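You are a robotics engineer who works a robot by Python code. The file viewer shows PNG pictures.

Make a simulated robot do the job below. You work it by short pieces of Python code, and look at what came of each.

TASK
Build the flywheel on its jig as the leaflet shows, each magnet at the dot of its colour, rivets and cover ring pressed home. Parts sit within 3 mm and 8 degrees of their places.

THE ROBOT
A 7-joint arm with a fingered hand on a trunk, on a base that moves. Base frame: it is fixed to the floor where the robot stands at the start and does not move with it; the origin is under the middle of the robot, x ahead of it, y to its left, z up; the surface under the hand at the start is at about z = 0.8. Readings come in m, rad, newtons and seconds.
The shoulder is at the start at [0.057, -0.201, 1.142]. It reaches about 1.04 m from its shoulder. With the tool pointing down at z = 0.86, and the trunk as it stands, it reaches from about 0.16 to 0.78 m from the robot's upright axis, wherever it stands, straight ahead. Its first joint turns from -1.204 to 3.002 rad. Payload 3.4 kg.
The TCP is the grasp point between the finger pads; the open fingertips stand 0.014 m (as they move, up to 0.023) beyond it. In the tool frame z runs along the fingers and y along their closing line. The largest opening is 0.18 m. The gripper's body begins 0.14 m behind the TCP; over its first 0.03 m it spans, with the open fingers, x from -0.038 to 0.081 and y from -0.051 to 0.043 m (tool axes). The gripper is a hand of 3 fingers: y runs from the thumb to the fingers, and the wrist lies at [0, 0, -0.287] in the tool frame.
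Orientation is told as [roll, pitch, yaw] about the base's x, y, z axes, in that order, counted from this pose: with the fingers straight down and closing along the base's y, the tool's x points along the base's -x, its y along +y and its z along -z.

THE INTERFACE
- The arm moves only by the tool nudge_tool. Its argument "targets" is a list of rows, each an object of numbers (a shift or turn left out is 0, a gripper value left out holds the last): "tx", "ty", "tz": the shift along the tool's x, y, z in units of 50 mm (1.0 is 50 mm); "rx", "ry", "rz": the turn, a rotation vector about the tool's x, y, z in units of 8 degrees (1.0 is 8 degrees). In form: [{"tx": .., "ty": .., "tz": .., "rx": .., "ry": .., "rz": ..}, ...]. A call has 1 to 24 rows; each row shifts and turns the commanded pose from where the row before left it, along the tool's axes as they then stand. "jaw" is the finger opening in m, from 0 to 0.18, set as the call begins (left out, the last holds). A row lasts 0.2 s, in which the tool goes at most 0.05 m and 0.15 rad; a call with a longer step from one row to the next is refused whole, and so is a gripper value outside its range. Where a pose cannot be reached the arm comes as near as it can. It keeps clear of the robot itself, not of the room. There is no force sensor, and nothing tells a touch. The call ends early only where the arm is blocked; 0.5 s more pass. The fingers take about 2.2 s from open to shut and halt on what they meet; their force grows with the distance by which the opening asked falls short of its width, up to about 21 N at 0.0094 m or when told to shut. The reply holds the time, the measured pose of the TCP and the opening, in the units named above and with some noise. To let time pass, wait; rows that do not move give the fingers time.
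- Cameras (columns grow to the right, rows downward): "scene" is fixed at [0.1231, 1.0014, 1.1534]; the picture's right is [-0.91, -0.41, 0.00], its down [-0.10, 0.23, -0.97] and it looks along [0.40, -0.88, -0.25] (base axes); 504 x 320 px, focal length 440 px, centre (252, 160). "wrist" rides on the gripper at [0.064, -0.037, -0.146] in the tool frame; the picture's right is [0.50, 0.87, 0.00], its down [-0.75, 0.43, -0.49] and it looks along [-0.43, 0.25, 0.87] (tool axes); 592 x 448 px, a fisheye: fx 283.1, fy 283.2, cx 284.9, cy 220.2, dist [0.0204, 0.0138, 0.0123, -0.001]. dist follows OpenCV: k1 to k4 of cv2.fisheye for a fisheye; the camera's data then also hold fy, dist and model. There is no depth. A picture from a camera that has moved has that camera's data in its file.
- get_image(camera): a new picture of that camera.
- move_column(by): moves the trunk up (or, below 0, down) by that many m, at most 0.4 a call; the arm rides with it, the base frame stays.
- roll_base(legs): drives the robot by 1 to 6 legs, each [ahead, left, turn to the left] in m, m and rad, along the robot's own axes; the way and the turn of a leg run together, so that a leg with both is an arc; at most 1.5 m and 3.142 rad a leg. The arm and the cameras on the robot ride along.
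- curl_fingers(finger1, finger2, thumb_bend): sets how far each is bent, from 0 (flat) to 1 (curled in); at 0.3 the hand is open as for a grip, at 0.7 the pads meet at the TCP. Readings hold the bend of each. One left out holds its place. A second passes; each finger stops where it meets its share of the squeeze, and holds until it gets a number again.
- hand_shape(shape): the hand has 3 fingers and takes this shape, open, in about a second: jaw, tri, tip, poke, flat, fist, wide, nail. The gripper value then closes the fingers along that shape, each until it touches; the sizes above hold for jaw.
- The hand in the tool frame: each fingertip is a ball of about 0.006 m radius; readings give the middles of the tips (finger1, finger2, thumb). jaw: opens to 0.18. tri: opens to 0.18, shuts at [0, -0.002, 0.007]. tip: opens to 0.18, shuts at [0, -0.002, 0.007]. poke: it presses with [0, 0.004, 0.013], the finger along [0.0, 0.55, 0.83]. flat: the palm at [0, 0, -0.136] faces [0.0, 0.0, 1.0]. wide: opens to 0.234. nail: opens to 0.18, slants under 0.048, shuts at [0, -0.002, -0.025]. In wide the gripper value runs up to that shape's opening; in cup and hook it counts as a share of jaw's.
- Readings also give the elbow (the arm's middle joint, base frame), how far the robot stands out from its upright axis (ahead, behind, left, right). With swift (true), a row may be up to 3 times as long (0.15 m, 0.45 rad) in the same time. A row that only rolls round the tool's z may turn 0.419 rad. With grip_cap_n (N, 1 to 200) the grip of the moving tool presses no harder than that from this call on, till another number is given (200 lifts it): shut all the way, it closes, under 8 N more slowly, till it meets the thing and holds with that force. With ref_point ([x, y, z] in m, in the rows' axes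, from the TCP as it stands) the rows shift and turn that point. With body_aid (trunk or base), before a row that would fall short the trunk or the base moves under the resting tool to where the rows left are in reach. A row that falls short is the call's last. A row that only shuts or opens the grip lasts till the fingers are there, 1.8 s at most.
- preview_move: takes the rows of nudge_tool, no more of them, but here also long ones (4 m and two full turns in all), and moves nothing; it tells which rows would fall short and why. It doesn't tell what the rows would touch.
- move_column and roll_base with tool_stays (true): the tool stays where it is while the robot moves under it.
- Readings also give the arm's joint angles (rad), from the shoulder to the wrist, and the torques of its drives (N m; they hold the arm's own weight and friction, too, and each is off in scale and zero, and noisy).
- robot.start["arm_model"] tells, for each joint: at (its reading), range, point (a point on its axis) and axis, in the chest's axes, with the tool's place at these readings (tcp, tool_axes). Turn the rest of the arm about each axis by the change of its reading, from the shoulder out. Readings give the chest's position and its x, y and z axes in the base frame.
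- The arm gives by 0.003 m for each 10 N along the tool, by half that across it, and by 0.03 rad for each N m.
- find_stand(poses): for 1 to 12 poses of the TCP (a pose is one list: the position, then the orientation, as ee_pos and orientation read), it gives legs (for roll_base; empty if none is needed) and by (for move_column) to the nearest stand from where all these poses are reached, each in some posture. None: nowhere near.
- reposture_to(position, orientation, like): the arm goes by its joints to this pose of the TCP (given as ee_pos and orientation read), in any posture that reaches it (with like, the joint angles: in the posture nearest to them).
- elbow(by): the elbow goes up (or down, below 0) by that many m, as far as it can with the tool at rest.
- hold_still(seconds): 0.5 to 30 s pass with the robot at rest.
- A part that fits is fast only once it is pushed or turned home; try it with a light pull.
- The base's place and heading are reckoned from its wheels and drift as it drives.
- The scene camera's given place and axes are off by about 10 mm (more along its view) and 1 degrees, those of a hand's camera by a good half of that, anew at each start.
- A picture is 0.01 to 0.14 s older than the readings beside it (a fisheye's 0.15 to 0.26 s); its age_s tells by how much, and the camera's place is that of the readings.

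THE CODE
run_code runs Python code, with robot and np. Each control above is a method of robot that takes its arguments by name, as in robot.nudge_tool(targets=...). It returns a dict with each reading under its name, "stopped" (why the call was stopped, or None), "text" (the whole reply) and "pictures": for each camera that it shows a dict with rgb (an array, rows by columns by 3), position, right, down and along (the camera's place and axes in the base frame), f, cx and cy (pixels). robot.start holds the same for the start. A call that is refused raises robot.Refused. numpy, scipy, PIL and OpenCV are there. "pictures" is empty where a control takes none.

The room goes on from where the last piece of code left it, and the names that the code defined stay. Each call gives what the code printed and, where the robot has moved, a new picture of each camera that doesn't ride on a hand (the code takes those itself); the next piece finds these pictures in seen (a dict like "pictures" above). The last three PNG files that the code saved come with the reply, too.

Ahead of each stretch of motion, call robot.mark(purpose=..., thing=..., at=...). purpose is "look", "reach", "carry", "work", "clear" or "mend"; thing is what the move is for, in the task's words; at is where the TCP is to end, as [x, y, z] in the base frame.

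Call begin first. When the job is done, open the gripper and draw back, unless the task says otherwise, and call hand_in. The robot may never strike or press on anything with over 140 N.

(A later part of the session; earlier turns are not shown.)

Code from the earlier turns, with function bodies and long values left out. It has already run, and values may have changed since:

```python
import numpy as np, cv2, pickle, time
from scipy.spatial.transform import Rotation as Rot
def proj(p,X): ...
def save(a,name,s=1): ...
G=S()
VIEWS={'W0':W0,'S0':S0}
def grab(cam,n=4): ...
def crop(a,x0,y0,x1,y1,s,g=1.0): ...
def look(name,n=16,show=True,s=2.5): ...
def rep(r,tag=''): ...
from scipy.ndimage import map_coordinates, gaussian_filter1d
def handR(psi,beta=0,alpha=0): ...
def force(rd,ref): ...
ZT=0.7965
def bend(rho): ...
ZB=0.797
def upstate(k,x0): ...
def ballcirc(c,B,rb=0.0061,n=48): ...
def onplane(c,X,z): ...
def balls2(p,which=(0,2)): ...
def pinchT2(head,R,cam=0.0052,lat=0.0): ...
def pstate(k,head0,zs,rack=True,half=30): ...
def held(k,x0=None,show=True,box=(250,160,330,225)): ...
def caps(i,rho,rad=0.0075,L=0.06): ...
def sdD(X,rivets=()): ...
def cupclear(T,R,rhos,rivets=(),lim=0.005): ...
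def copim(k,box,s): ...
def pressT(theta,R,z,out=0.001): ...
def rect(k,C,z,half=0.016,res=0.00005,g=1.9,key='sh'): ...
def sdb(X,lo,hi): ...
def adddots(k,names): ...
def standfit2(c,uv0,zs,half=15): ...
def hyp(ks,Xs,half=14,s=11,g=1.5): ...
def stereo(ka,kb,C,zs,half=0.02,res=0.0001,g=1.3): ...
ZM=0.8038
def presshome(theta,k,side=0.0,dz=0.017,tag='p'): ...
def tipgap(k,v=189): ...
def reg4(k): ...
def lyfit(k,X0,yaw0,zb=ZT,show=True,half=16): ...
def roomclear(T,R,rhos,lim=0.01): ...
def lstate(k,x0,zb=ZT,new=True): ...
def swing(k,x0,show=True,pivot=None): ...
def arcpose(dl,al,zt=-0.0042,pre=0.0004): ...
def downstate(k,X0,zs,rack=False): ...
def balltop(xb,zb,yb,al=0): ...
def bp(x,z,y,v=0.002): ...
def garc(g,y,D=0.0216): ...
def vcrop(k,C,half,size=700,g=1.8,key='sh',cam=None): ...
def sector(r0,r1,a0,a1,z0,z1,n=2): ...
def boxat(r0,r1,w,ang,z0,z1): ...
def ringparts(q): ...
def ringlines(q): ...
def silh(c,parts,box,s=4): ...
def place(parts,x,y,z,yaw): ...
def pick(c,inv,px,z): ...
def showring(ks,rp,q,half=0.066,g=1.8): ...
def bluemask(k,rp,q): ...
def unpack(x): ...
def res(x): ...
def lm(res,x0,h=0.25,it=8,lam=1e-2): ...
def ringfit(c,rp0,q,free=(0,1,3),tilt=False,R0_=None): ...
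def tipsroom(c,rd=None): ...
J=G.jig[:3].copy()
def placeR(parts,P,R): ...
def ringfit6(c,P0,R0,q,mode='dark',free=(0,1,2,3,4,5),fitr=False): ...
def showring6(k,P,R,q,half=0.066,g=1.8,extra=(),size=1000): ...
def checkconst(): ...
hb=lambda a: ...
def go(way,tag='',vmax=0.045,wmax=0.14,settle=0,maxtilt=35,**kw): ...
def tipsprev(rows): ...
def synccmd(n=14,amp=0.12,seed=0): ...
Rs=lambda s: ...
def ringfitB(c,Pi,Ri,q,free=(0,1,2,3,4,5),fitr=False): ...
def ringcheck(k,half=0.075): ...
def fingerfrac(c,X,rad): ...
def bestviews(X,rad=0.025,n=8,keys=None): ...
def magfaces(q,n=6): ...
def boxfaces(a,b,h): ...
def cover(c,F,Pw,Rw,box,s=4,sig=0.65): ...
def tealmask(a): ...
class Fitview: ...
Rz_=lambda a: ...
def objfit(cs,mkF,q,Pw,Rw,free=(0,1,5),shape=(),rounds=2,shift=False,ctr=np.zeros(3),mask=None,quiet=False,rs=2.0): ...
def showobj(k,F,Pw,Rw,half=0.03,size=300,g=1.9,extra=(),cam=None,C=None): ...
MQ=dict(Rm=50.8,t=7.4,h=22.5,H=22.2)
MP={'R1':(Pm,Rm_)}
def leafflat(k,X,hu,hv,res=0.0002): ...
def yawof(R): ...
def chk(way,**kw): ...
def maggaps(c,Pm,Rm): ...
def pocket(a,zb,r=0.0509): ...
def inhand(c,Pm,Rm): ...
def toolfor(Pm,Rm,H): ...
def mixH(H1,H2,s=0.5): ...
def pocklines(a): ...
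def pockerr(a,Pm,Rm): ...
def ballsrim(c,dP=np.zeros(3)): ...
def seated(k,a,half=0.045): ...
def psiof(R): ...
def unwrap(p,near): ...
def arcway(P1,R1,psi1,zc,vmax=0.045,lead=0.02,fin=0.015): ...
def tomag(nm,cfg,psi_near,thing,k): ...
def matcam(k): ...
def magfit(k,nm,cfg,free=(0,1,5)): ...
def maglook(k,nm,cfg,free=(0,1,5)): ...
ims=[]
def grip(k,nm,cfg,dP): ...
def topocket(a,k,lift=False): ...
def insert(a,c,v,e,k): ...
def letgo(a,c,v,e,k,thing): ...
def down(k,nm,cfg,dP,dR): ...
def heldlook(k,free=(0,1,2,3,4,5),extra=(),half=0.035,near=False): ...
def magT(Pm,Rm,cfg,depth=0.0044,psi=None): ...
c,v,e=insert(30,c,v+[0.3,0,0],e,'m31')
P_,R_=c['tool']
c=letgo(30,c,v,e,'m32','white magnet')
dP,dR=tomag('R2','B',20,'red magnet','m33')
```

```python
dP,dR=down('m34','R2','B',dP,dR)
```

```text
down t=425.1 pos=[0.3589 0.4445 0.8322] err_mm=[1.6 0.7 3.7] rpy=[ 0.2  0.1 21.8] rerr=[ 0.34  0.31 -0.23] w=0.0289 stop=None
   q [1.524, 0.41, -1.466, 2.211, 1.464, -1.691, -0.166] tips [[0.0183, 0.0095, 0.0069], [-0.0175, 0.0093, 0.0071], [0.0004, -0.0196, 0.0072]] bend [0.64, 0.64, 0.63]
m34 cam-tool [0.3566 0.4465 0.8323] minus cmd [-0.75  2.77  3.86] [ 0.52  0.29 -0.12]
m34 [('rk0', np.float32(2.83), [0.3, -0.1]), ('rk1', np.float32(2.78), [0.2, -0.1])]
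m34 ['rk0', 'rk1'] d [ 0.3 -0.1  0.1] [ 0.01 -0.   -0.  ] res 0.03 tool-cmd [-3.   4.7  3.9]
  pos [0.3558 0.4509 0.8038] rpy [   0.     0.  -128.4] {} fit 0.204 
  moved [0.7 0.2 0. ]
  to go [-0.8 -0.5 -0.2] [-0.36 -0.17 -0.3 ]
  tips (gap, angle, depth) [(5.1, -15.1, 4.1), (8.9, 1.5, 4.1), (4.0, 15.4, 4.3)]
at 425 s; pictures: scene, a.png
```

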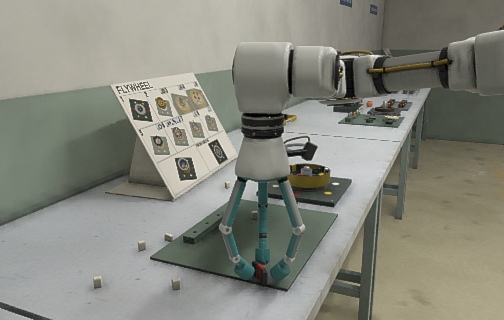

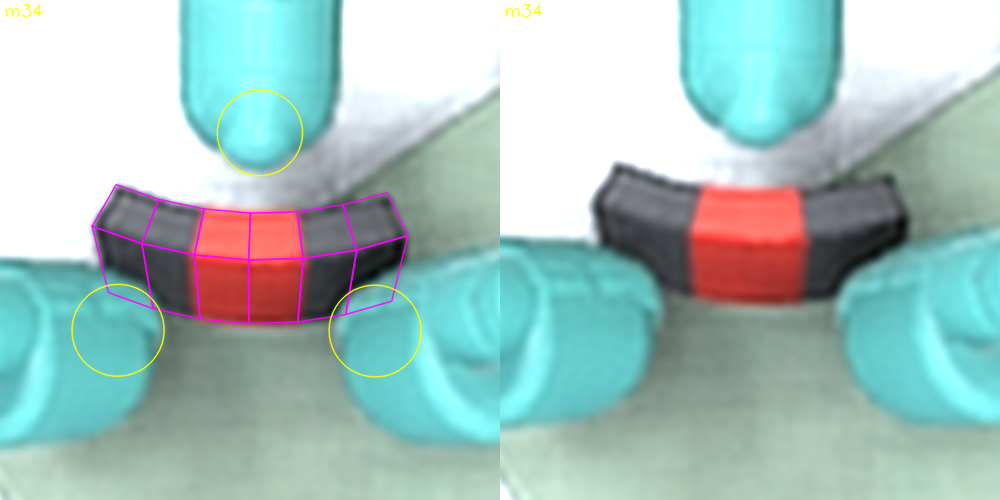

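```python
grip('m35','R2','B',dP)
```

```text
close t=427.3 pos=[0.357  0.4447 0.8329] err_mm=[0.5 1.4 4.5] rpy=[ 0.2  0.1 21.8] rerr=[ 0.36  0.26 -0.23] w=0.0123 stop=None
   q [1.522, 0.412, -1.466, 2.215, 1.463, -1.691, -0.164] tips [[0.0071, 0.0037, 0.0063], [-0.0097, 0.0057, 0.0069], [0.0002, -0.0108, 0.0052]] bend [0.69, 0.68, 0.67]
m35 cam-tool [0.3556 0.4444 0.8318] minus cmd [-0.95  1.14  3.43] [ 0.49  0.28 -0.07]
m35 [('rk0', np.float32(2.8), [-0.8, -1.1]), ('rk1', np.float32(2.8), [-0.8, -1.0])]
m35 ['rk0', 'rk1'] d [0.2 1.1 0.1] [ 0.02 -0.    0.01] res 0.06 tool-cmd [-3.3  4.3  3.5]
  pos [0.3568 0.4504 0.8038] rpy [   2.9    0.8 -131.8] {} fit 0.35 
  moved [ 1.  -0.5  0. ]
  to go [1.1 0.  0.3] [-0.35 -0.14 -3.81]
  tips (gap, angle, depth) [(-1.8, -6.4, 4.2), (-1.1, -1.2, 4.7), (-1.2, 9.3, 5.1)]
  pos [0.3558 0.4507 0.8038] rpy [   0.     0.  -130.5] {} fit 0.355
at 427 s; pictures: scene, a.png
```

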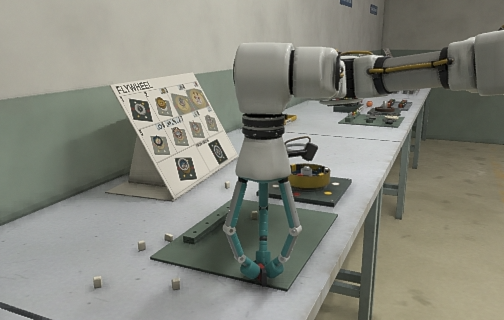

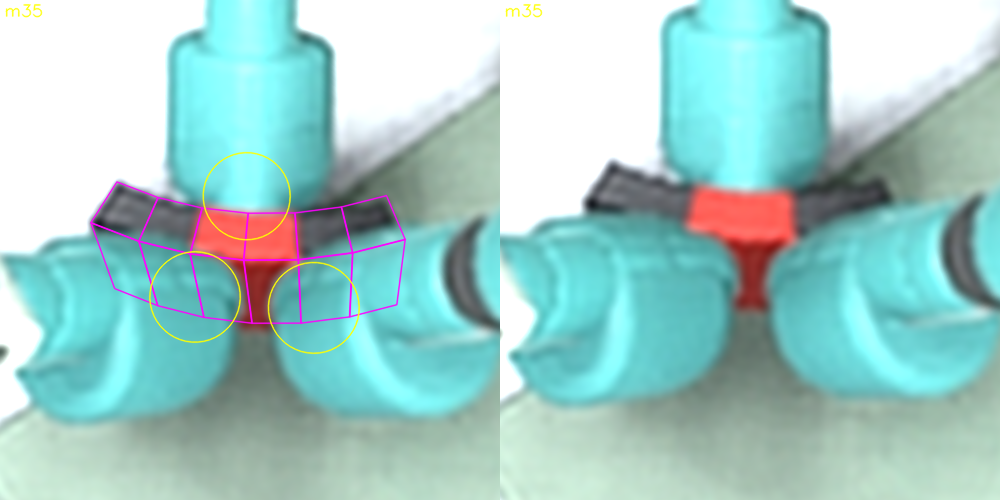

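```python
G.psi=psiof(G.R); G.offj=np.array([-0.0027,0.0028,0.0])
Tp,Rp=toolfor(*pocket(270,0.0395+0.003),G.H)
robot.mark(purpose='carry',thing='red magnet',at=(Tp-G.offj-[0,0,0.015]).tolist())
def topocket(a,k,lift=False,zc=0.891):
    Tp,Rp=toolfor(*pocket(a,0.0395+0.003,r=0.0505),G.H); Tc=Tp-G.offj; Rc=Rot.from_rotvec(np.radians([-0.4,0,0.0])).as_matrix()@Rp; psi=unwrap(psiof(Rc),G.psi)
    P_sv=G.P.copy(); pre=[]
    if lift:
        pre=[(G.P+[0,0,0.006],G.R.copy(),0.003),(G.P+[0,0,0.028],G.R.copy(),0.011)]; G.P=pre[-1][0].copy()
    way=pre+arcway(Tc,Rc,psi,zc,vmax=0.04,lead=0.025); G.P=P_sv
    for w in way[-5:]: print(np.round((w[0]+G.offj+w[1]@G.H[0]-J)*1e3,1))
    assert chk(way); r=go(way,'carry',settle=4); G.psi=psi; assert not r['stopped']
    c,Pm,Rm=heldlook(k,free=(0,1,5),near=True,extra=pocklines(a),half=0.045); v,e=pockerr(a,Pm,Rm); return c,v,e
c,v,e=topocket(270,'m36',lift=True,zc=0.896)
```

```text
[-15.7  65.2  58.3]
[-11.   30.7  58.3]
[-6.7 -0.6 58.3]
[ -2.9 -28.   53.7]
[  0.2 -50.7  42.5]
carry t=432.0 pos=[ 0.4289 -0.0593  0.8812] err_mm=[0.4 1.2 1.1] rpy=[ 0.2  0.2 62.7] rerr=[ 0.16 -0.11 -0.03] w=0.0131 stop=None
   q [1.473, 1.37, -1.244, 1.965, 1.569, -1.696, -2.077] tips [[0.0087, 0.0041, 0.0071], [-0.0102, 0.005, 0.0059], [0.0002, -0.0108, 0.0052]] bend [0.69, 0.68, 0.67]
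m36 cam-tool [ 0.4269 -0.0594  0.8801] minus cmd [-1.57  1.04 -0.  ] [0.09 0.02 0.07]
m36 ['L6', 'Yf', 'Rr'] d [ 1.6 -0.7  0. ] [ 0.   -0.02 -0.  ] res 0.05 tool-cmd [-2.6  2.5 -0. ]
  pos [ 0.4256 -0.0539  0.852 ] rpy [  0.   -0.3 -90.1] {} fit 0.319 
  vs expected [-0.2  0.1  0. ] [-0.   0.  -0.4]
  tips (gap, angle, depth) [(-0.5, -7.1, 4.7), (-1.0, 0.5, 4.7), (-1.0, 9.4, 4.8)]
  bottom: radial -0.1 tangential -0.1 height 25.1; tilt about n 0.0, top outward -0.3, yaw -0.3
at 432 s; pictures: scene, a.png
```

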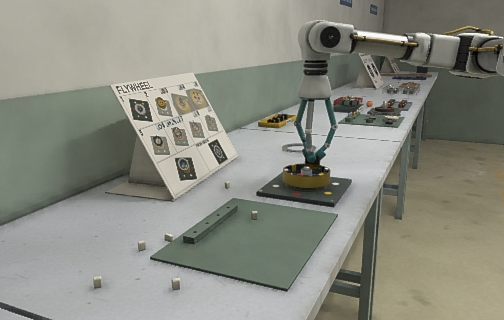

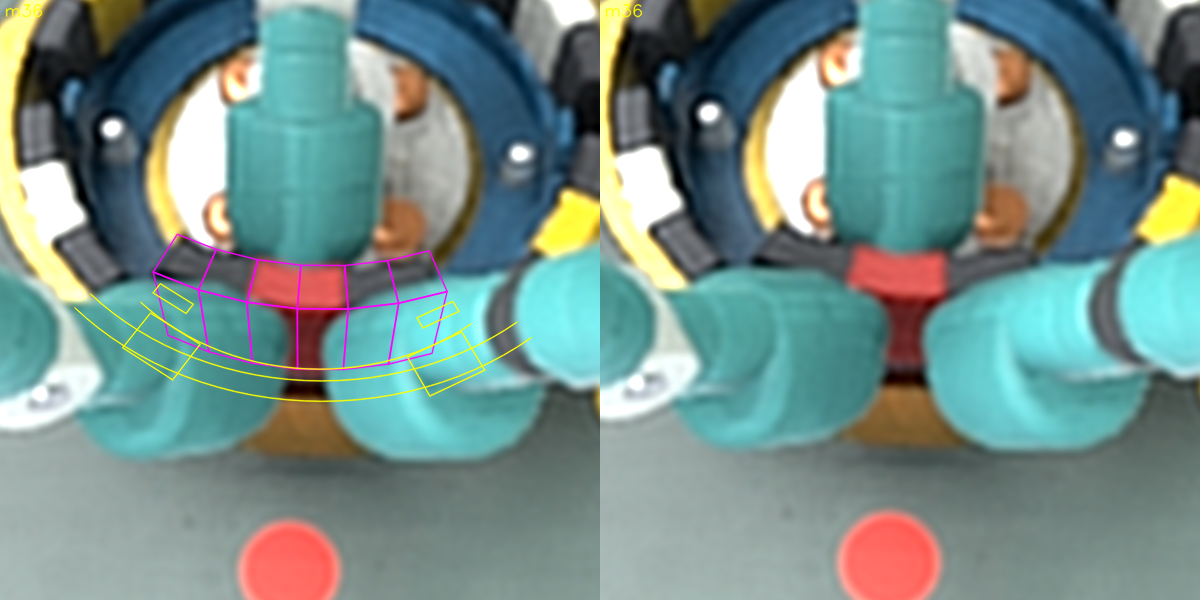

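```python
import matplotlib
def profile(k,Pm,Rm):
    c=G.cams[k]; zs=np.arange(-12,30,1.5); X=Pm+np.c_[0*zs+0.0035,0*zs,zs*1e-3]@Rm.T; uv=proj(c,X)
    print(k,[(float(z),np.round([map_coordinates(c['fl'][...,i],[[u[1]],[u[0]]],order=1)[0] for i in range(2)]).astype(int).tolist()) for z,u in zip(zs,uv)])
profile('m34',np.r_[0.3558,0.4509,ZM],Rz_(-128.4)); profile('m35',*MP['R2']); profile('m36',*G.cams['m36']['mag'])
ims=[]
for k,(Pm,Rm) in(('m34',(np.r_[0.3558,0.4509,ZM],Rz_(-128.4))),('m35',MP['R2']),('m36',G.cams['m36']['mag'])): ims.append(showobj(k,magfaces(MQ),Pm,Rm,size=500,g=3.2,half=0.02))
save(np.hstack(ims),'a.png')
```

```text
Traceback (most recent call last):
  File "code308", line 1, in <module>
    import matplotlib
ModuleNotFoundError: No module named 'matplotlib'
at 432 s; pictures: none, as the robot has not moved
```

```python
def profile(k,Pm,Rm):
    c=G.cams[k]; zs=np.arange(-12,30,1.5); X=Pm+np.c_[0*zs+0.0035,0*zs,zs*1e-3]@Rm.T; uv=proj(c,X)
    print(k,[(float(z),np.round([map_coordinates(c['fl'][...,i],[[u[1]],[u[0]]],order=1)[0] for i in range(2)]).astype(int).tolist()) for z,u in zip(zs,uv)])
profile('m34',np.r_[0.3558,0.4509,ZM],Rz_(-128.4)); profile('m35',*MP['R2']); profile('m36',*G.cams['m36']['mag'])
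ims=[]
for k,(Pm,Rm) in(('m34',(np.r_[0.3558,0.4509,ZM],Rz_(-128.4))),('m35',MP['R2']),('m36',G.cams['m36']['mag'])): ims.append(showobj(k,magfaces(MQ),Pm,Rm,size=500,g=3.2,half=0.02))
save(np.hstack(ims),'a.png')
```

```text
m34 [(-12.0, [52, 61]), (-10.5, [52, 61]), (-9.0, [52, 61]), (-7.5, [52, 61]), (-6.0, [53, 61]), (-4.5, [56, 61]), (-3.0, [59, 57]), (-1.5, [61, 49]), (0.0, [62, 38]), (1.5, [62, 27]), (3.0, [66, 23]), (4.5, [69, 22]), (6.0, [71, 22]), (7.5, [72, 22]), (9.0, [72, 22]), (10.5, [73, 22]), (12.0, [74, 23]), (13.5, [75, 23]), (15.0, [77, 23]), (16.5, [78, 24]), (18.0, [80, 23]), (19.5, [86, 24]), (21.0, [99, 30]), (22.5, [117, 39]), (24.0, [129, 46]), (25.5, [135, 48]), (27.0, [135, 48]), (28.5, [133, 48])]
m35 [(-12.0, [38, 46]), (-10.5, [38, 46]), (-9.0, [38, 46]), (-7.5, [38, 46]), (-6.0, [39, 45]), (-4.5, [41, 43]), (-3.0, [43, 39]), (-1.5, [44, 34]), (0.0, [46, 28]), (1.5, [47, 26]), (3.0, [49, 27]), (4.5, [50, 30]), (6.0, [50, 32]), (7.5, [48, 33]), (9.0, [47, 33]), (10.5, [47, 33]), (12.0, [48, 32]), (13.5, [49, 30]), (15.0, [51, 27]), (16.5, [54, 23]), (18.0, [57, 20]), (19.5, [64, 19]), (21.0, [76, 23]), (22.5, [92, 31]), (24.0, [107, 38]), (25.5, [115, 41]), (27.0, [118, 41]), (28.5, [117, 41])]
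m36 [(-12.0, [38, 23]), (-10.5, [27, 13]), (-9.0, [21, 8]), (-7.5, [19, 8]), (-6.0, [22, 12]), (-4.5, [28, 18]), (-3.0, [36, 22]), (-1.5, [41, 23]), (0.0, [45, 22]), (1.5, [46, 21]), (3.0, [45, 19]), (4.5, [44, 19]), (6.0, [43, 19]), (7.5, [43, 20]), (9.0, [42, 20]), (10.5, [41, 20]), (12.0, [40, 19]), (13.5, [40, 18]), (15.0, [40, 17]), (16.5, [41, 16]), (18.0, [43, 15]), (19.5, [47, 14]), (21.0, [57, 16]), (22.5, [72, 24]), (24.0, [87, 33]), (25.5, [96, 40]), (27.0, [98, 41]), (28.5, [98, 41])]
at 432 s; pictures: a.png
```

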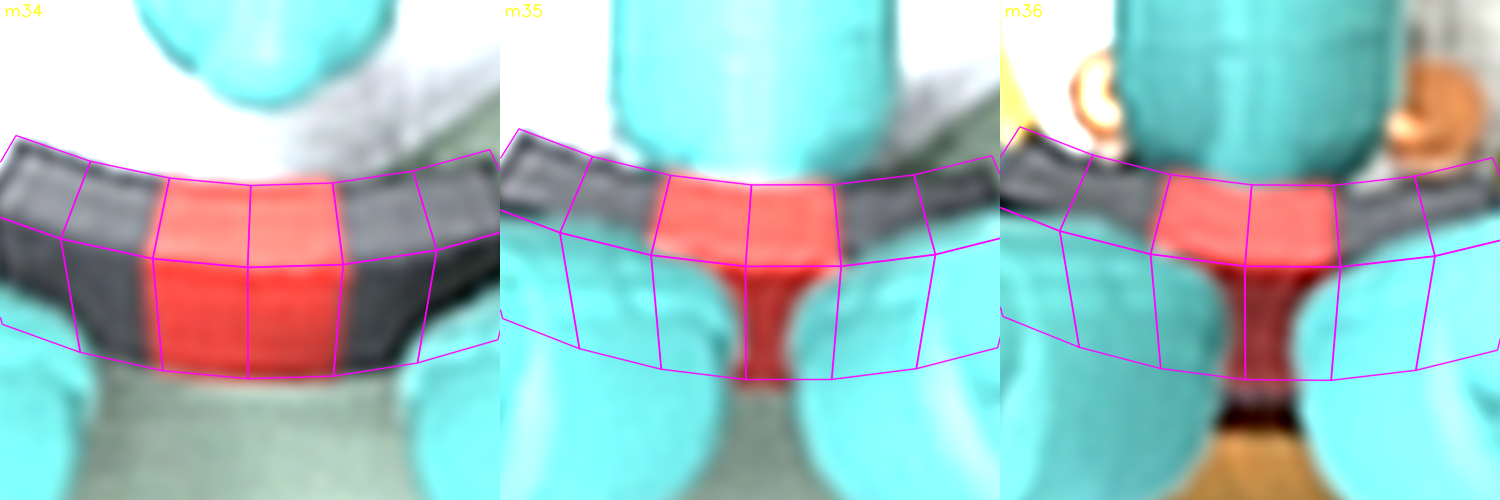

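```python
c=G.cams['m36']; Pm,Rm=c['mag']; Pt,Rt=pocket(270,0)
top=Pm+Rm@[0,0,0.0222]; Q=Rot.from_rotvec(Rt[:,1]*np.radians(-2.3)).as_matrix()   # true pose: top inward
Rm2=Q@Rm; Pm2=top-Rm2@[0,0,0.0222]; print(pockerr(270,Pm2,Rm2)); G.H=inhand(c,Pm2,Rm2)
Tp,Rp=toolfor(*pocket(270,0.0395+0.001,r=0.0503),G.H); P_,R_=c['tool']; dP=Tp-P_; dR=Rp@R_.T; print(dP,np.degrees(Rot.from_matrix(dR).as_rotvec()))
cc=dict(c); cc['tool']=(Tp,Rp); dz=-0.005
while min(ballsrim(cc,np.array([0,0,dz])))>0.9: dz-=0.0001
ref=G.last
r=go([(G.P+dP,dR@G.R,0.002),(G.P+dP+[0,0,dz]+Rt[:,0]*0.0003,None,0.0035)],'in',settle=3); print(force(G.last,ref))
c,Pm,Rm=heldlook('m37',free=(0,1),near=True,extra=pocklines(270),half=0.045); v,e=pockerr(270,Pm,Rm); print(ballsrim(c))
```

```text
bottom: radial 0.8 tangential -0.1 height 25.1; tilt about n 0.0, top outward -2.6, yaw -0.3
(array([ 0.82583261, -0.13032361, 25.10075648]), array([ 0.01362196, -2.6062221 , -0.31651267]))
[ 0.00015763  0.00015479 -0.00217528] [2.60615868 0.02271929 0.31651267]
in t=433.9 pos=[ 0.4281 -0.0606  0.8687] err_mm=[-0.6  0.   1.8] rpy=[ 1.6 -2.2 63.1] rerr=[0.35 0.04 0.08] w=0.0131 stop=None
   q [1.445, 1.384, -1.244, 1.941, 1.597, -1.648, -2.121] tips [[0.0087, 0.0041, 0.0071], [-0.0101, 0.0054, 0.006], [0.0002, -0.0108, 0.0052]] bend [0.69, 0.68, 0.67]
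[ 0.3  0.1 -0.1]
m37 cam-tool [ 0.4282 -0.0601  0.8667] minus cmd [-0.45  0.5  -0.14] [0.36 0.11 0.15]
m37 ['L6', 'Yf', 'Rr'] d [ 0.  -0.1  0. ] [ 0.01 -0.03  0.02] res 0.14 tool-cmd [-3.   2.5 -0.1]
  pos [ 0.4253 -0.0535  0.8389] rpy [ -0.1   0.3 -89.7] {} fit 0.368 
  vs expected [0. 0. 0.] [0. 0. 0.]
  tips (gap, angle, depth) [(-0.7, -7.2, 5.0), (-0.7, -0.0, 4.3), (-1.2, 9.4, 5.1)]
  bottom: radial -0.4 tangential -0.5 height 11.9; tilt about n -0.1, top outward 0.3, yaw 0.1
[np.float64(0.9), np.float64(9.3), np.float64(0.7)]
at 434 s; pictures: scene, a.png
```

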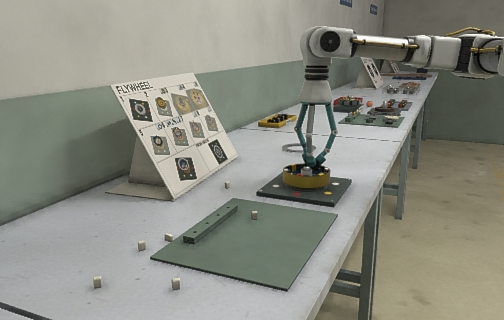

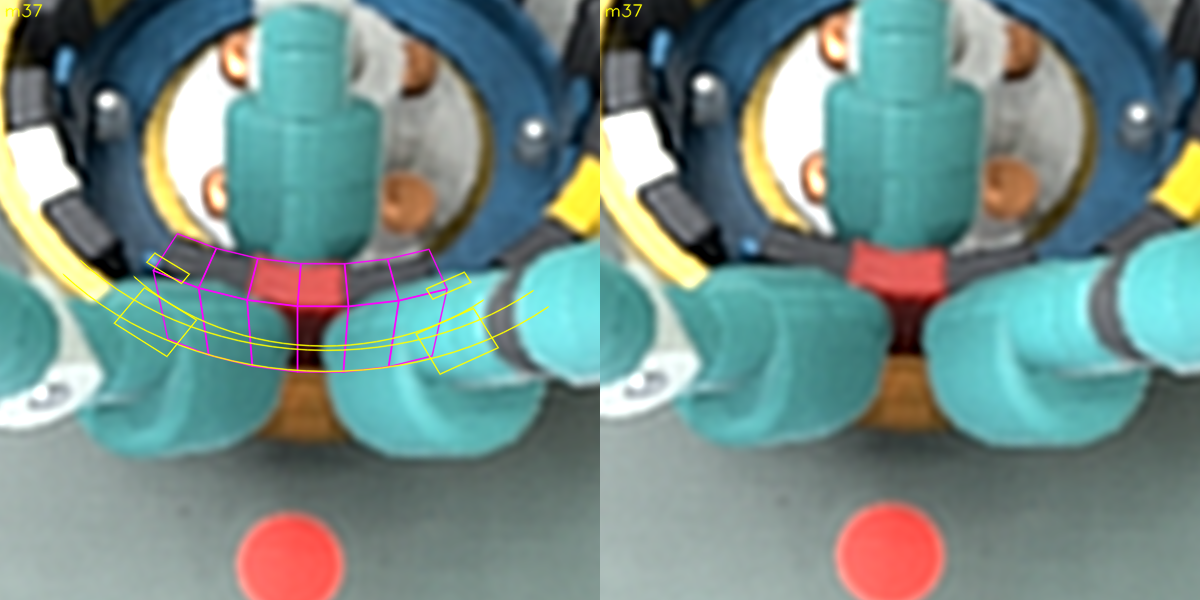

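```python
c=letgo(270,c,v-[0.15,0.02,0],e,'m38','red magnet')
```

```text
trim t=434.4 pos=[ 0.4292 -0.0614  0.8678] err_mm=[-0.  -0.1  1. ] rpy=[ 1.6 -2.3 63.1] rerr=[ 0.45 -0.01  0.12] w=0.013 stop=None
   q [1.445, 1.382, -1.244, 1.936, 1.597, -1.648, -2.124] tips [[0.0087, 0.0041, 0.0071], [-0.0101, 0.0059, 0.0064], [0.0002, -0.0108, 0.0052]] bend [0.69, 0.68, 0.67]
open t=436.2 pos=[ 0.4294 -0.0616  0.868 ] err_mm=[ 0.2 -0.3  1.2] rpy=[ 1.6 -2.3 63.1] rerr=[ 0.45 -0.01  0.12] w=0.0278 stop=None
   q [1.447, 1.382, -1.243, 1.936, 1.595, -1.648, -2.124] tips [[0.0175, 0.0096, 0.007], [-0.0164, 0.0103, 0.0073], [-0.0002, -0.0217, 0.0067]] bend [0.64, 0.64, 0.63]
m38 cam-tool [ 0.4297 -0.0604  0.8653] minus cmd [ 0.51  0.96 -1.42] [ 0.39 -0.05  0.19]
m38 ['L6', 'Rr'] d [-0.8 -0.8  0.9] [ 0.01 -0.03 -0.  ] res 0.07 tool-cmd [-2.9  2.3 -0.5]
at 436 s; pictures: scene, a.png
```

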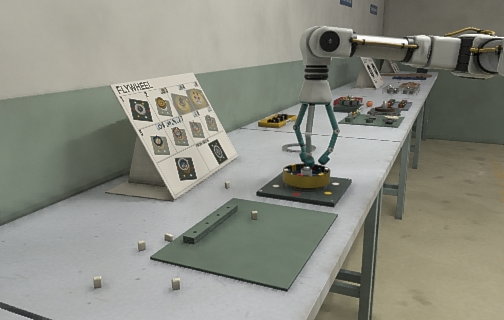

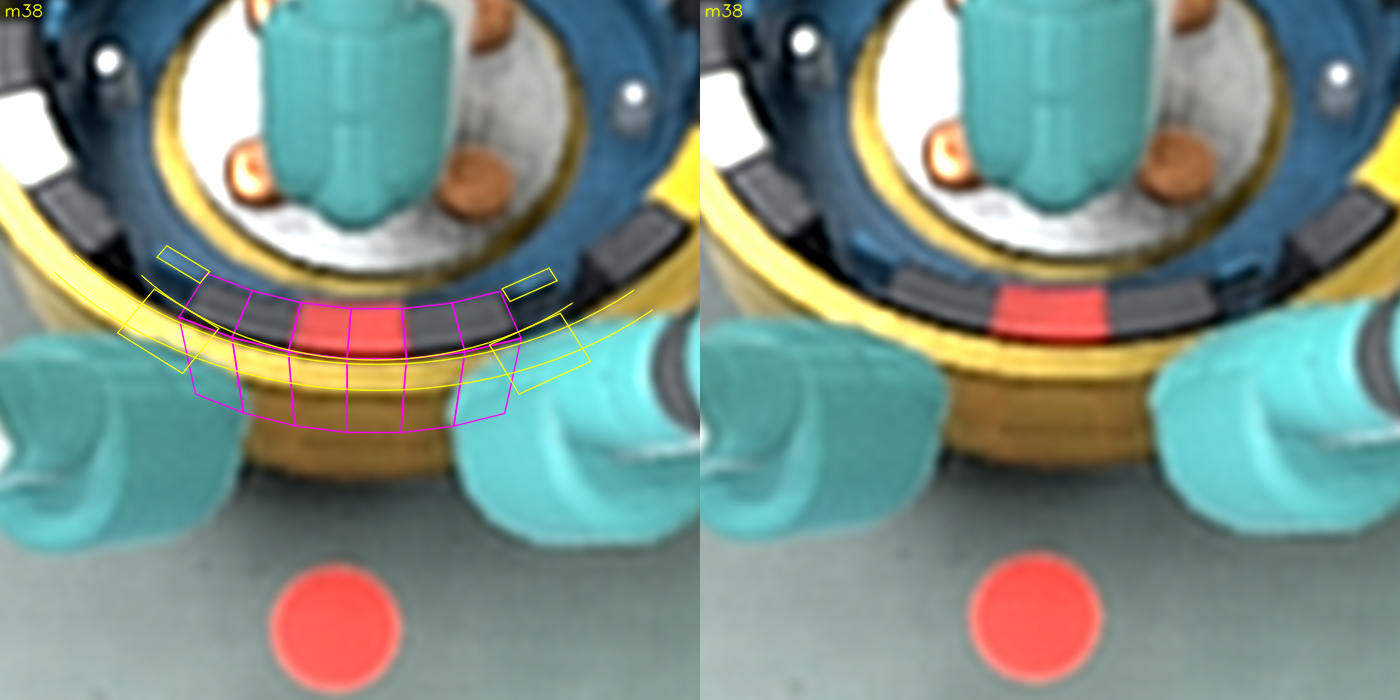

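```python
SPC={'A':(0.612,0.066,ZT),'B':(0.472,0.243,ZM),'C':(0.58,0.383,ZB),'D':(0.598,0.43,ZB),'E':(0.573,0.565,ZB),'F':(0.464,0.52,ZB)}
rows=[]; SV={}
for nm,xyz in SPC.items():
    X=np.array(xyz)+[0,0,0.008]; B=bestviews(X,rad=0.014,n=7); SV[nm]=[k for d,k,a,e in B]; print(nm,[(k,round(float(d),2),round(a),round(e)) for d,k,a,e in B])
    ims=[vcrop(k,X,0.02,size=200,g=1.35)[0] for d,k,a,e in B]
    while len(ims)<7: ims.append(np.zeros((200,200,3),np.uint8))
    rows.append(np.hstack(ims))
save(np.vstack(rows),'a.png')
```

```text
A [('W21', 0.23, 109, 45), ('x15', 0.25, 144, 48), ('y6', 0.27, -127, 43), ('m31', 0.28, -140, 50), ('w3', 0.28, -117, 34), ('u2', 0.28, 83, 36), ('W30', 0.29, -152, 50)]
B [('s3', 0.17, -89, 63), ('d14', 0.18, -78, 63), ('x8', 0.18, -67, 62), ('m9', 0.23, 167, 48), ('m29', 0.29, 100, 37), ('m33', 0.29, 138, 40), ('W9', 0.33, -116, 34)]
C [('v3', 0.17, -137, 69), ('d6', 0.19, -115, 57), ('u2', 0.2, -57, 56), ('m29', 0.25, 150, 46), ('m2', 0.25, -144, 45), ('d10', 0.28, -106, 35), ('s3', 0.29, -116, 33)]
D [('u2', 0.22, -73, 48), ('d6', 0.22, -113, 46), ('d2', 0.24, -107, 41), ('m2', 0.28, -137, 39), ('d10', 0.32, -107, 30), ('s3', 0.33, -115, 28), ('W19', 0.33, -153, 46)]
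E [('m29', 0.25, -146, 46), ('v3', 0.27, -99, 35), ('d2', 0.35, -95, 27), ('m34', 0.36, -146, 29), ('m2', 0.36, -115, 29), ('m8', 0.42, -131, 25), ('m25', 0.63, -111, 20)]
F [('m29', 0.19, -123, 71), ('v3', 0.25, -68, 39), ('m34', 0.27, -140, 41), ('d6', 0.29, -72, 33), ('u1', 0.33, -52, 30), ('m15', 0.33, -121, 32), ('m25', 0.56, -102, 22)]
at 436 s; pictures: a.png
```

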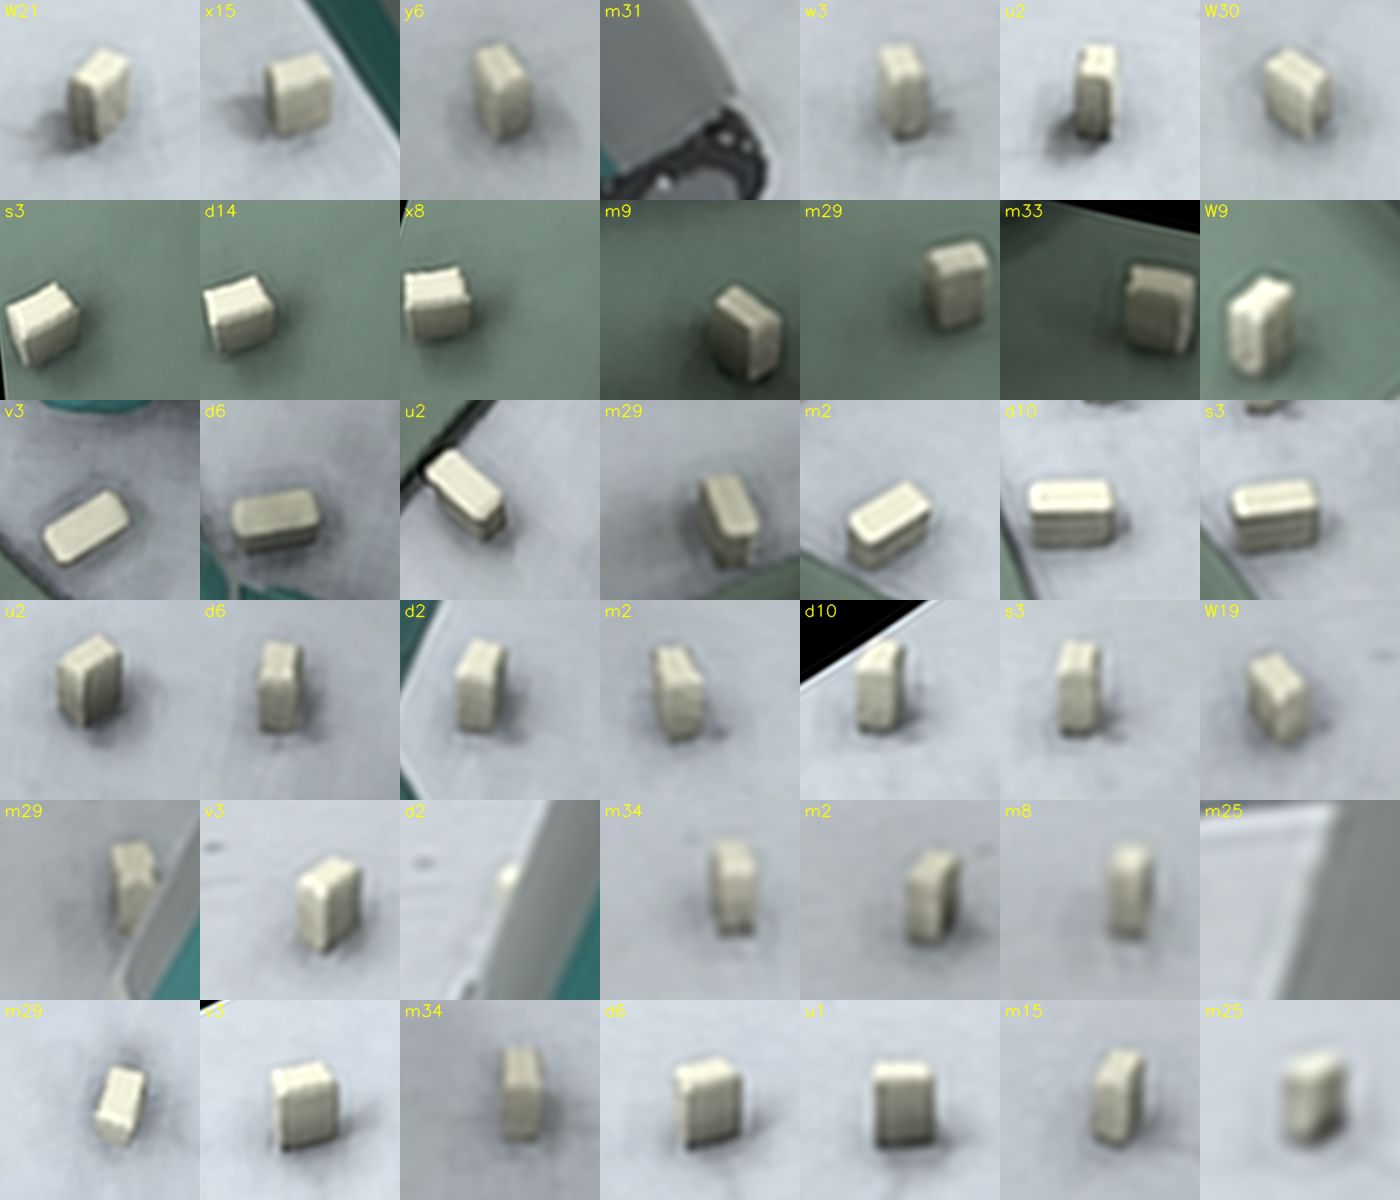

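```python
def spfaces(q): return [(f[0]-[0,0,q['H']*5e-4],f[1],f[2]) for f in boxfaces(q['t'],q['w'],q['H'])]
SQ=dict(t=7.2,w=11.5,H=16.0)
Rside=Rot.from_euler('x',90,degrees=True).as_matrix()
init={'A':((0.612,0.066),-5,['W21','x15','y6','w3','u2','W30']),'B':((0.460,0.240),120,['s3','d14','x8','m9','m29','W9']),'D':((0.597,0.432),-25,['u2','d6','d2','m2','s3']),'E':((0.577,0.561),-50,['v3','m34','m2']),'F':((0.466,0.519),-42,['m29','v3','m34','d6','u1','m15']),'C':((0.574,0.381),75,['v3','d6','u2','m29','m2','d10'])}
SP={}; rows=[]
for nm,(xy,a,ks) in init.items():
    print(nm); cs=[G.cams[k] for k in ks]; z0=SPC[nm][2]
    Ri=Rz_(a)@(Rside if nm=='C' else np.eye(3)); Pi=np.r_[xy,z0+(SQ['w'] if nm=='C' else SQ['H'])*5e-4]
    q1,Pm,Rm=objfit(cs,spfaces,SQ,Pi,Ri,rounds=3,quiet=True,rs=4)
    q1,Pm,Rm=objfit(cs,spfaces,SQ,Pm,Rm,free=(0,1,2,5),shape=('t','w','H'),rounds=1,shift=True,rs=4); SP[nm]=(Pm,Rm)
    ims=[showobj(k,spfaces(q1),Pm,Rm,size=220,half=0.016,g=1.35) for k in ks]
    while len(ims)<6: ims.append(np.zeros_like(ims[0]))
    rows.append(np.hstack(ims))
save(np.vstack(rows),'a.png')
X=SP['C'][0]; ims=[]
for k in ['W0','W1','W2','W7','W9','W19','W20','W21','W30','d1','d2']:
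    try: ims.append(vcrop(k,X,0.03,size=200,g=1.35)[0])
    except Exception as e: print(k,e)
ims.append(np.zeros_like(ims[0])); save(np.vstack([np.hstack(ims[:6]),np.hstack(ims[6:12])]),'b.png')
s0=robot.start['pictures']['scene']['rgb']; s1=grab('scene',8)['rgb']; save(np.hstack([crop(s0,130,215,200,265,9),crop(s1,130,215,200,265,9)]),'c.png')
```

```text
A
  pos [0.612  0.066  0.8045] rpy [ 0.   0.  -9.1] {'t': np.float64(7.6), 'w': np.float64(11.7), 'H': np.float64(16.6)} fit 0.236 [ 0.6 -0.   0.4  0.1  0.2 -0.3 -0.   0.1  1.1 -1.   0.9  0.4]
B
  pos [0.4609 0.2368 0.8125] rpy [  0.    0.  122.5] {'t': np.float64(7.1), 'w': np.float64(10.9), 'H': np.float64(13.6)} fit 0.339 [-0.1  0.1 -0.2  0.1 -0.2  0.  -0.2  0.1  0.7  0.1 -0.1 -0.1]
D
  pos [0.5948 0.4337 0.8047] rpy [  0.    0.  -28.9] {'t': np.float64(7.3), 'w': np.float64(11.7), 'H': np.float64(16.2)} fit 0.279 [ 0.7  0.1 -0.   0.4 -0.4  0.1  0.4 -0.4 -0.2  0.1]
E
  pos [0.5781 0.5608 0.8043] rpy [  0.    0.  -44.9] {'t': np.float64(7.3), 'w': np.float64(13.1), 'H': np.float64(15.8)} fit 0.173 [ 0.4  0.2 -0.3 -0.1  0.2 -0.1]
F
  pos [0.4664 0.5165 0.8051] rpy [  0.    0.  -46.2] {'t': np.float64(6.8), 'w': np.float64(11.6), 'H': np.float64(16.2)} fit 0.254 [-0.9 -0.1 -0.1 -0.1  0.2 -0.1 -0.3  0.2 -0.6 -0.8 -0.3 -0.4]
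C
  pos [0.5733 0.3806 0.8024] rpy [90.  0. 77.] {'t': np.float64(7.8), 'w': np.float64(11.0), 'H': np.float64(16.0)} fit 0.221 [-0.1 -0.2 -0.2  0.  -0.1  0.1 -0.8  0.  -0.1  0.1  0.3  0.6]
at 436 s; pictures: a.png, b.png, c.png
```

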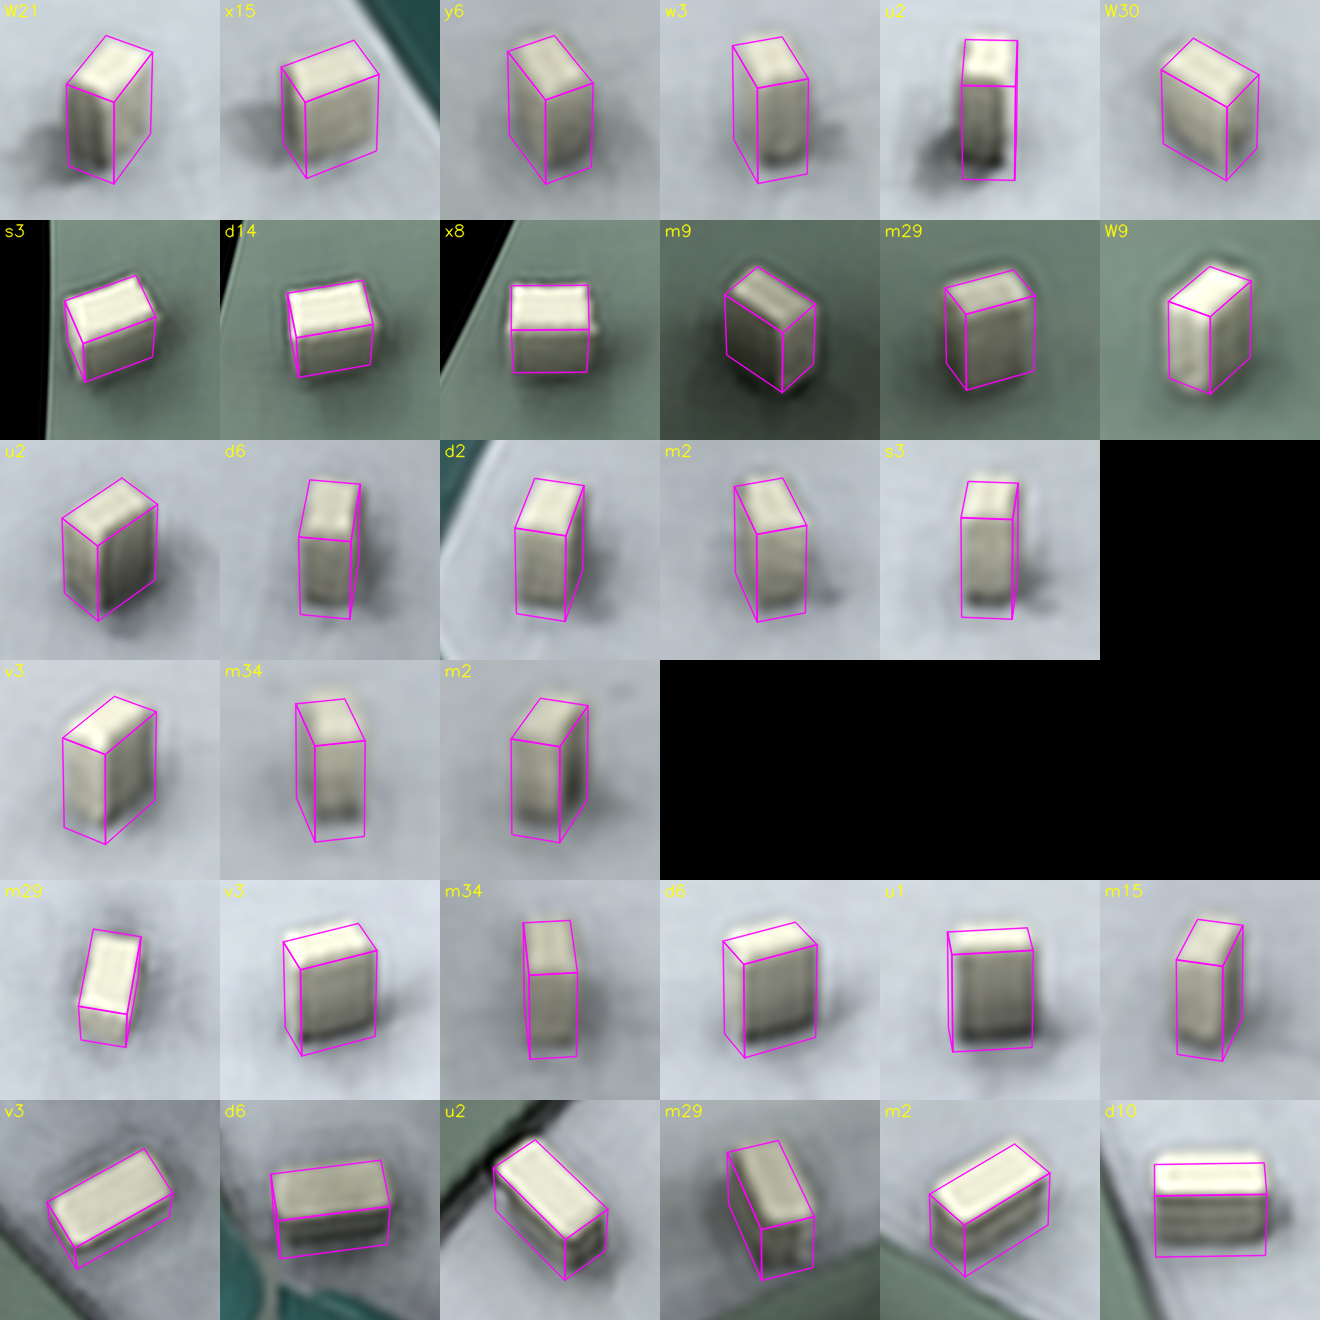

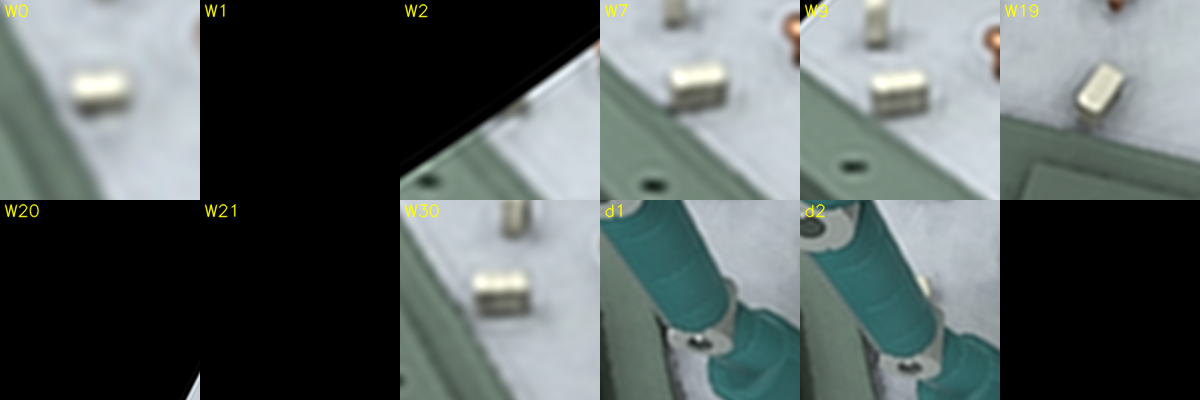

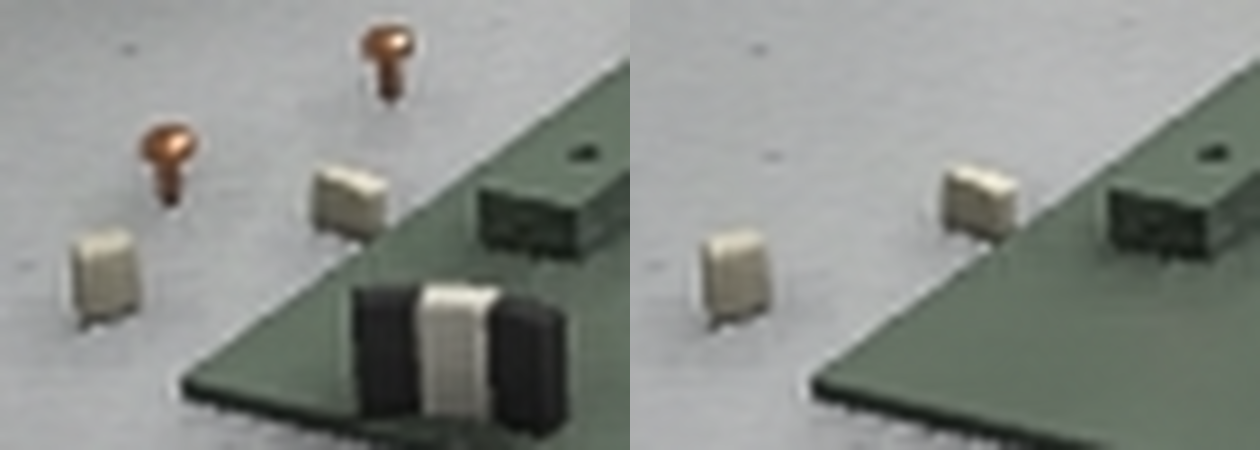

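```python
def unroll(k,z=0.0395,a0=-40,a1=320,r0=0.042,r1=0.061,s=4.2,g=2.2):
    c=G.cams[k]; A,Rr=np.meshgrid(np.radians(np.arange(a0,a1,1/s)),np.arange(r1,r0,-np.radians(1/s)*0.0508)); X=J+np.stack([Rr*np.cos(A),Rr*np.sin(A),0*A+z],-1); uv=proj(c,X).astype(np.float32)
    im=np.ascontiguousarray((cv2.remap(c['sh'].astype(np.float32),uv[...,0],uv[...,1],cv2.INTER_LANCZOS4)*g).clip(0,255).astype(np.uint8))
    for a in range(0,360,60):
        for d in(-7,7):
            x=int(round((a+0.2+d-a0)*s)); cv2.line(im,(x,0),(x,18),(255,0,255),1); cv2.line(im,(x,im.shape[0]-22),(x,im.shape[0]),(255,0,255),1)
    cv2.putText(im,k,(4,14),cv2.FONT_HERSHEY_SIMPLEX,0.5,(255,0,0),1,cv2.LINE_AA); return im
save(np.vstack([unroll(k) for k in('m13','m17','m19','m24','m26','m30','m32','m36','m37','m38')]),'a.png')
```

```text
at 436 s; pictures: a.png
```

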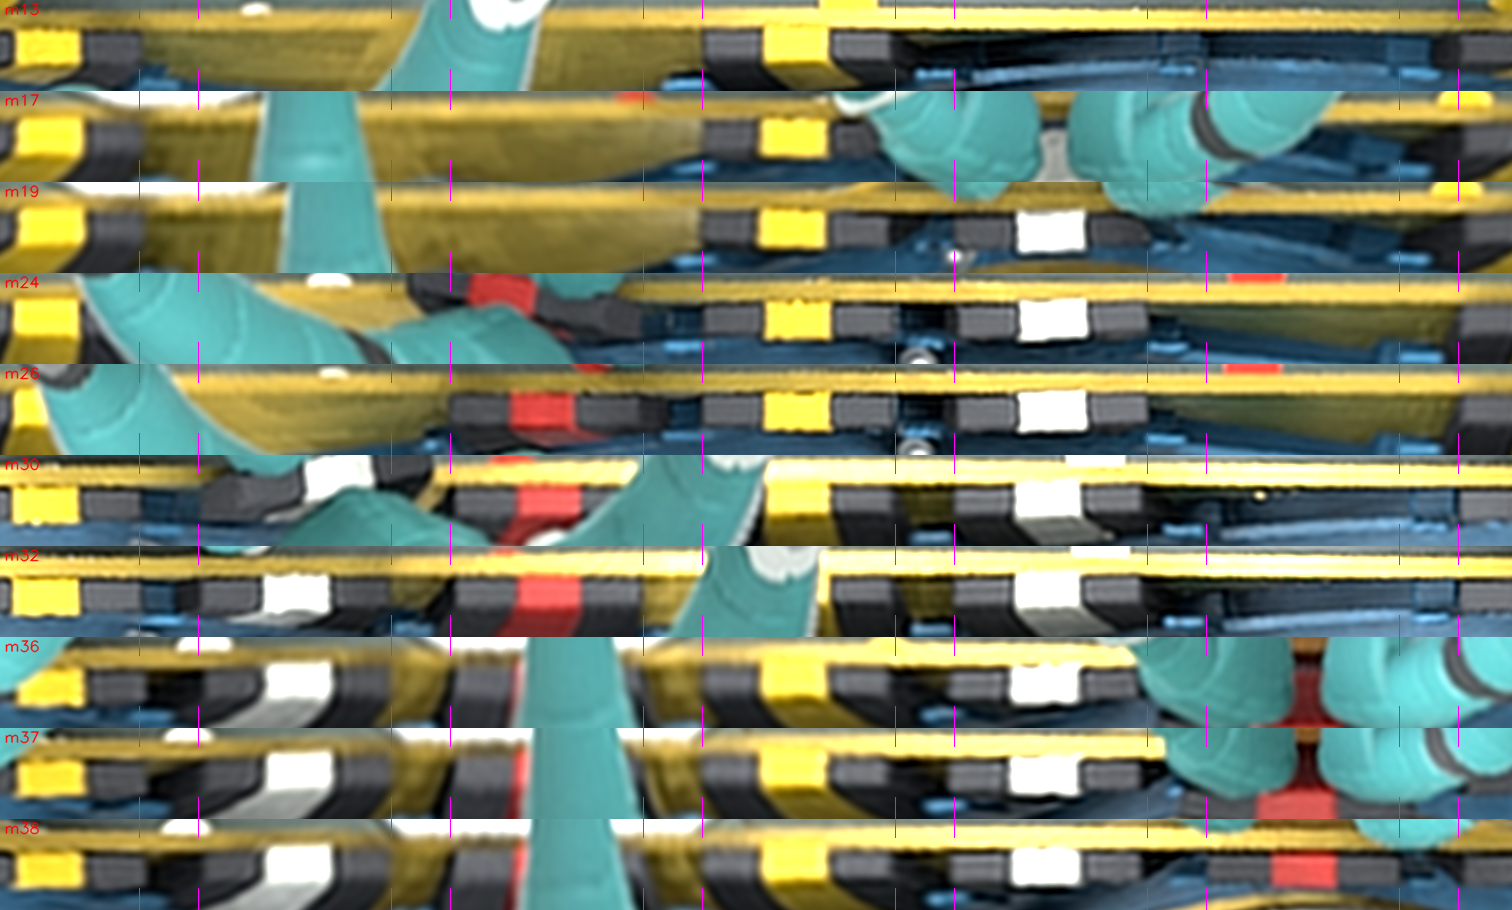

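```python
SQ=dict(t=7.2,w=11.2,H=15.6)
SPZ={'A':ZT,'B':ZM,'C':ZB,'D':ZB,'E':ZB,'F':ZB}
for nm in 'ABDEF': SP[nm]=(np.r_[SP[nm][0][:2],SPZ[nm]+SQ['H']*5e-4],SP[nm][1])
def spT(Pm,Rm,psi_near,alpha=-8,depth=0.0040):
    psi=yawof(Rm)-120; psi+=180*np.round((psi_near-psi)/180); R=handR(psi,0,alpha)
    return pinchT2(Pm+[0,0,SQ['H']*5e-4-depth],R,0.0038),R,psi
def spgaps(c,Pm,Rm):
    print('  tips in the spacer frame (n,t,z)',[np.round(Rm.T@(t-Pm)*1e3,1).tolist() for t in np.array(tipsroom(c))[[0,2]]])
def spfit(k,nm,free=(0,1,5),near=False,half=0.022):
    c=matcam(k); q1,Pm,Rm=objfit([c],spfaces,SQ,*SP[nm],rounds=3,free=free,rs=4); print('  moved',np.round((Pm-SP[nm][0])*1e3,1)); SP[nm]=(Pm,Rm)
    Tg,Rg,_=spT(Pm,Rm,G.psi); P_,R_=c['tool']; print('  to go',np.round((Tg-P_)*1e3,1),np.degrees(Rot.from_matrix(Rg@R_.T).as_rotvec()).round(2)); spgaps(c,Pm,Rm)
    save(np.hstack([showobj(k,spfaces(SQ),Pm,Rm,size=500,g=1.5,extra=[ballcirc(c,t) for t in tipsroom(c)],half=half),vcrop(k,Pm,half,size=500,g=1.5)[0]]),'a.png')
    return Tg-P_,Rg@R_.T
def splook(k,nm,**kw):
    look(k,n=24,show=False); return spfit(k,nm,**kw)
def tosp(nm,psi_near,off):
    Tg,Rg,psi=spT(*SP[nm],psi_near); Th=Tg-off+[0,0,0.015]
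    robot.mark(purpose='reach',thing='spacer',at=(Tg-off).tolist()); G.psi=unwrap(psiof(G.R),G.psi)
    P_sv=G.P.copy(); G.P=G.P+[0,0,0.010]; way=[(G.P.copy(),G.R.copy(),0.010)]+arcway(Th+[0,0,0.008],Rg,psi,0.882,fin=0.02)+[(Th,Rg,0.01)]; G.P=P_sv
    assert chk(way); r=go(way,'reach',settle=2); G.psi=psi; assert not r['stopped']
tosp('A',51,np.array([-0.003,0.003,0.001]))
r=robot.curl_fingers(finger1=bend(15.5),finger2=bend(46),thumb_bend=bend(15.5)); rep(r,'pinch')
dP,dR=splook('n0','A')
save(crop(VIEWS['n0']['sh'],0,0,592,448,2,1.2),'b.png')
```

```text
reach t=438.8 pos=[0.6162 0.0649 0.8355] err_mm=[ 0.9 -0.4  2.4] rpy=[ 4.5 -7.2 50.6] rerr=[0.47 0.19 0.05] w=0.0278 stop=None
   q [1.489, 0.84, -1.279, 1.384, 1.52, -1.592, -1.936] tips [[0.0175, 0.0096, 0.007], [-0.0164, 0.0103, 0.0073], [-0.0002, -0.0217, 0.0067]] bend [0.64, 0.64, 0.63]
pinch t=440.1 pos=[0.6159 0.0648 0.8357] err_mm=[ 0.6 -0.5  2.6] rpy=[ 4.3 -7.3 50.6] rerr=[ 0.45 -0.01  0.03] w=0.0118 stop=None
   q [1.489, 0.84, -1.279, 1.386, 1.52, -1.592, -1.934] tips [[0.0134, 0.0088, 0.0067], [-0.0355, 0.0206, 0.0082], [0.0003, -0.0163, 0.007]] bend [0.66, 0.55, 0.66]
n0 cam-tool [0.6136 0.0662 0.834 ] minus cmd [-1.7   0.91  0.83] [ 0.41  0.06 -0.01]
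n0 [('rk0', np.float32(3.06), [0.6, -0.3]), ('rk1', np.float32(2.89), [0.9, -0.1]), ('rk2', np.float32(2.81), [1.1, -0.2]), ('rk3', np.float32(2.73), [1.3, -0.2])]
n0 ['rk3', 'Wf', 'Rl'] d [ 1.5 -0.3 -0.3] [ 0.12 -0.03 -0.  ] res 0.19 tool-cmd [-2.8  2.6  0.6]
  pos [0.6121 0.0661 0.8043] rpy [ 0.   0.  -8.1] {} fit 0.171 
  moved [0.1 0.1 0. ]
  to go [ -0.2   0.4 -14.6] [-0.53 -0.04  0.98]
  tips in the spacer frame (n,t,z) [[-14.2, -2.0, 18.1], [14.1, -3.6, 17.9]]
at 440 s; pictures: scene, a.png, b.png
```

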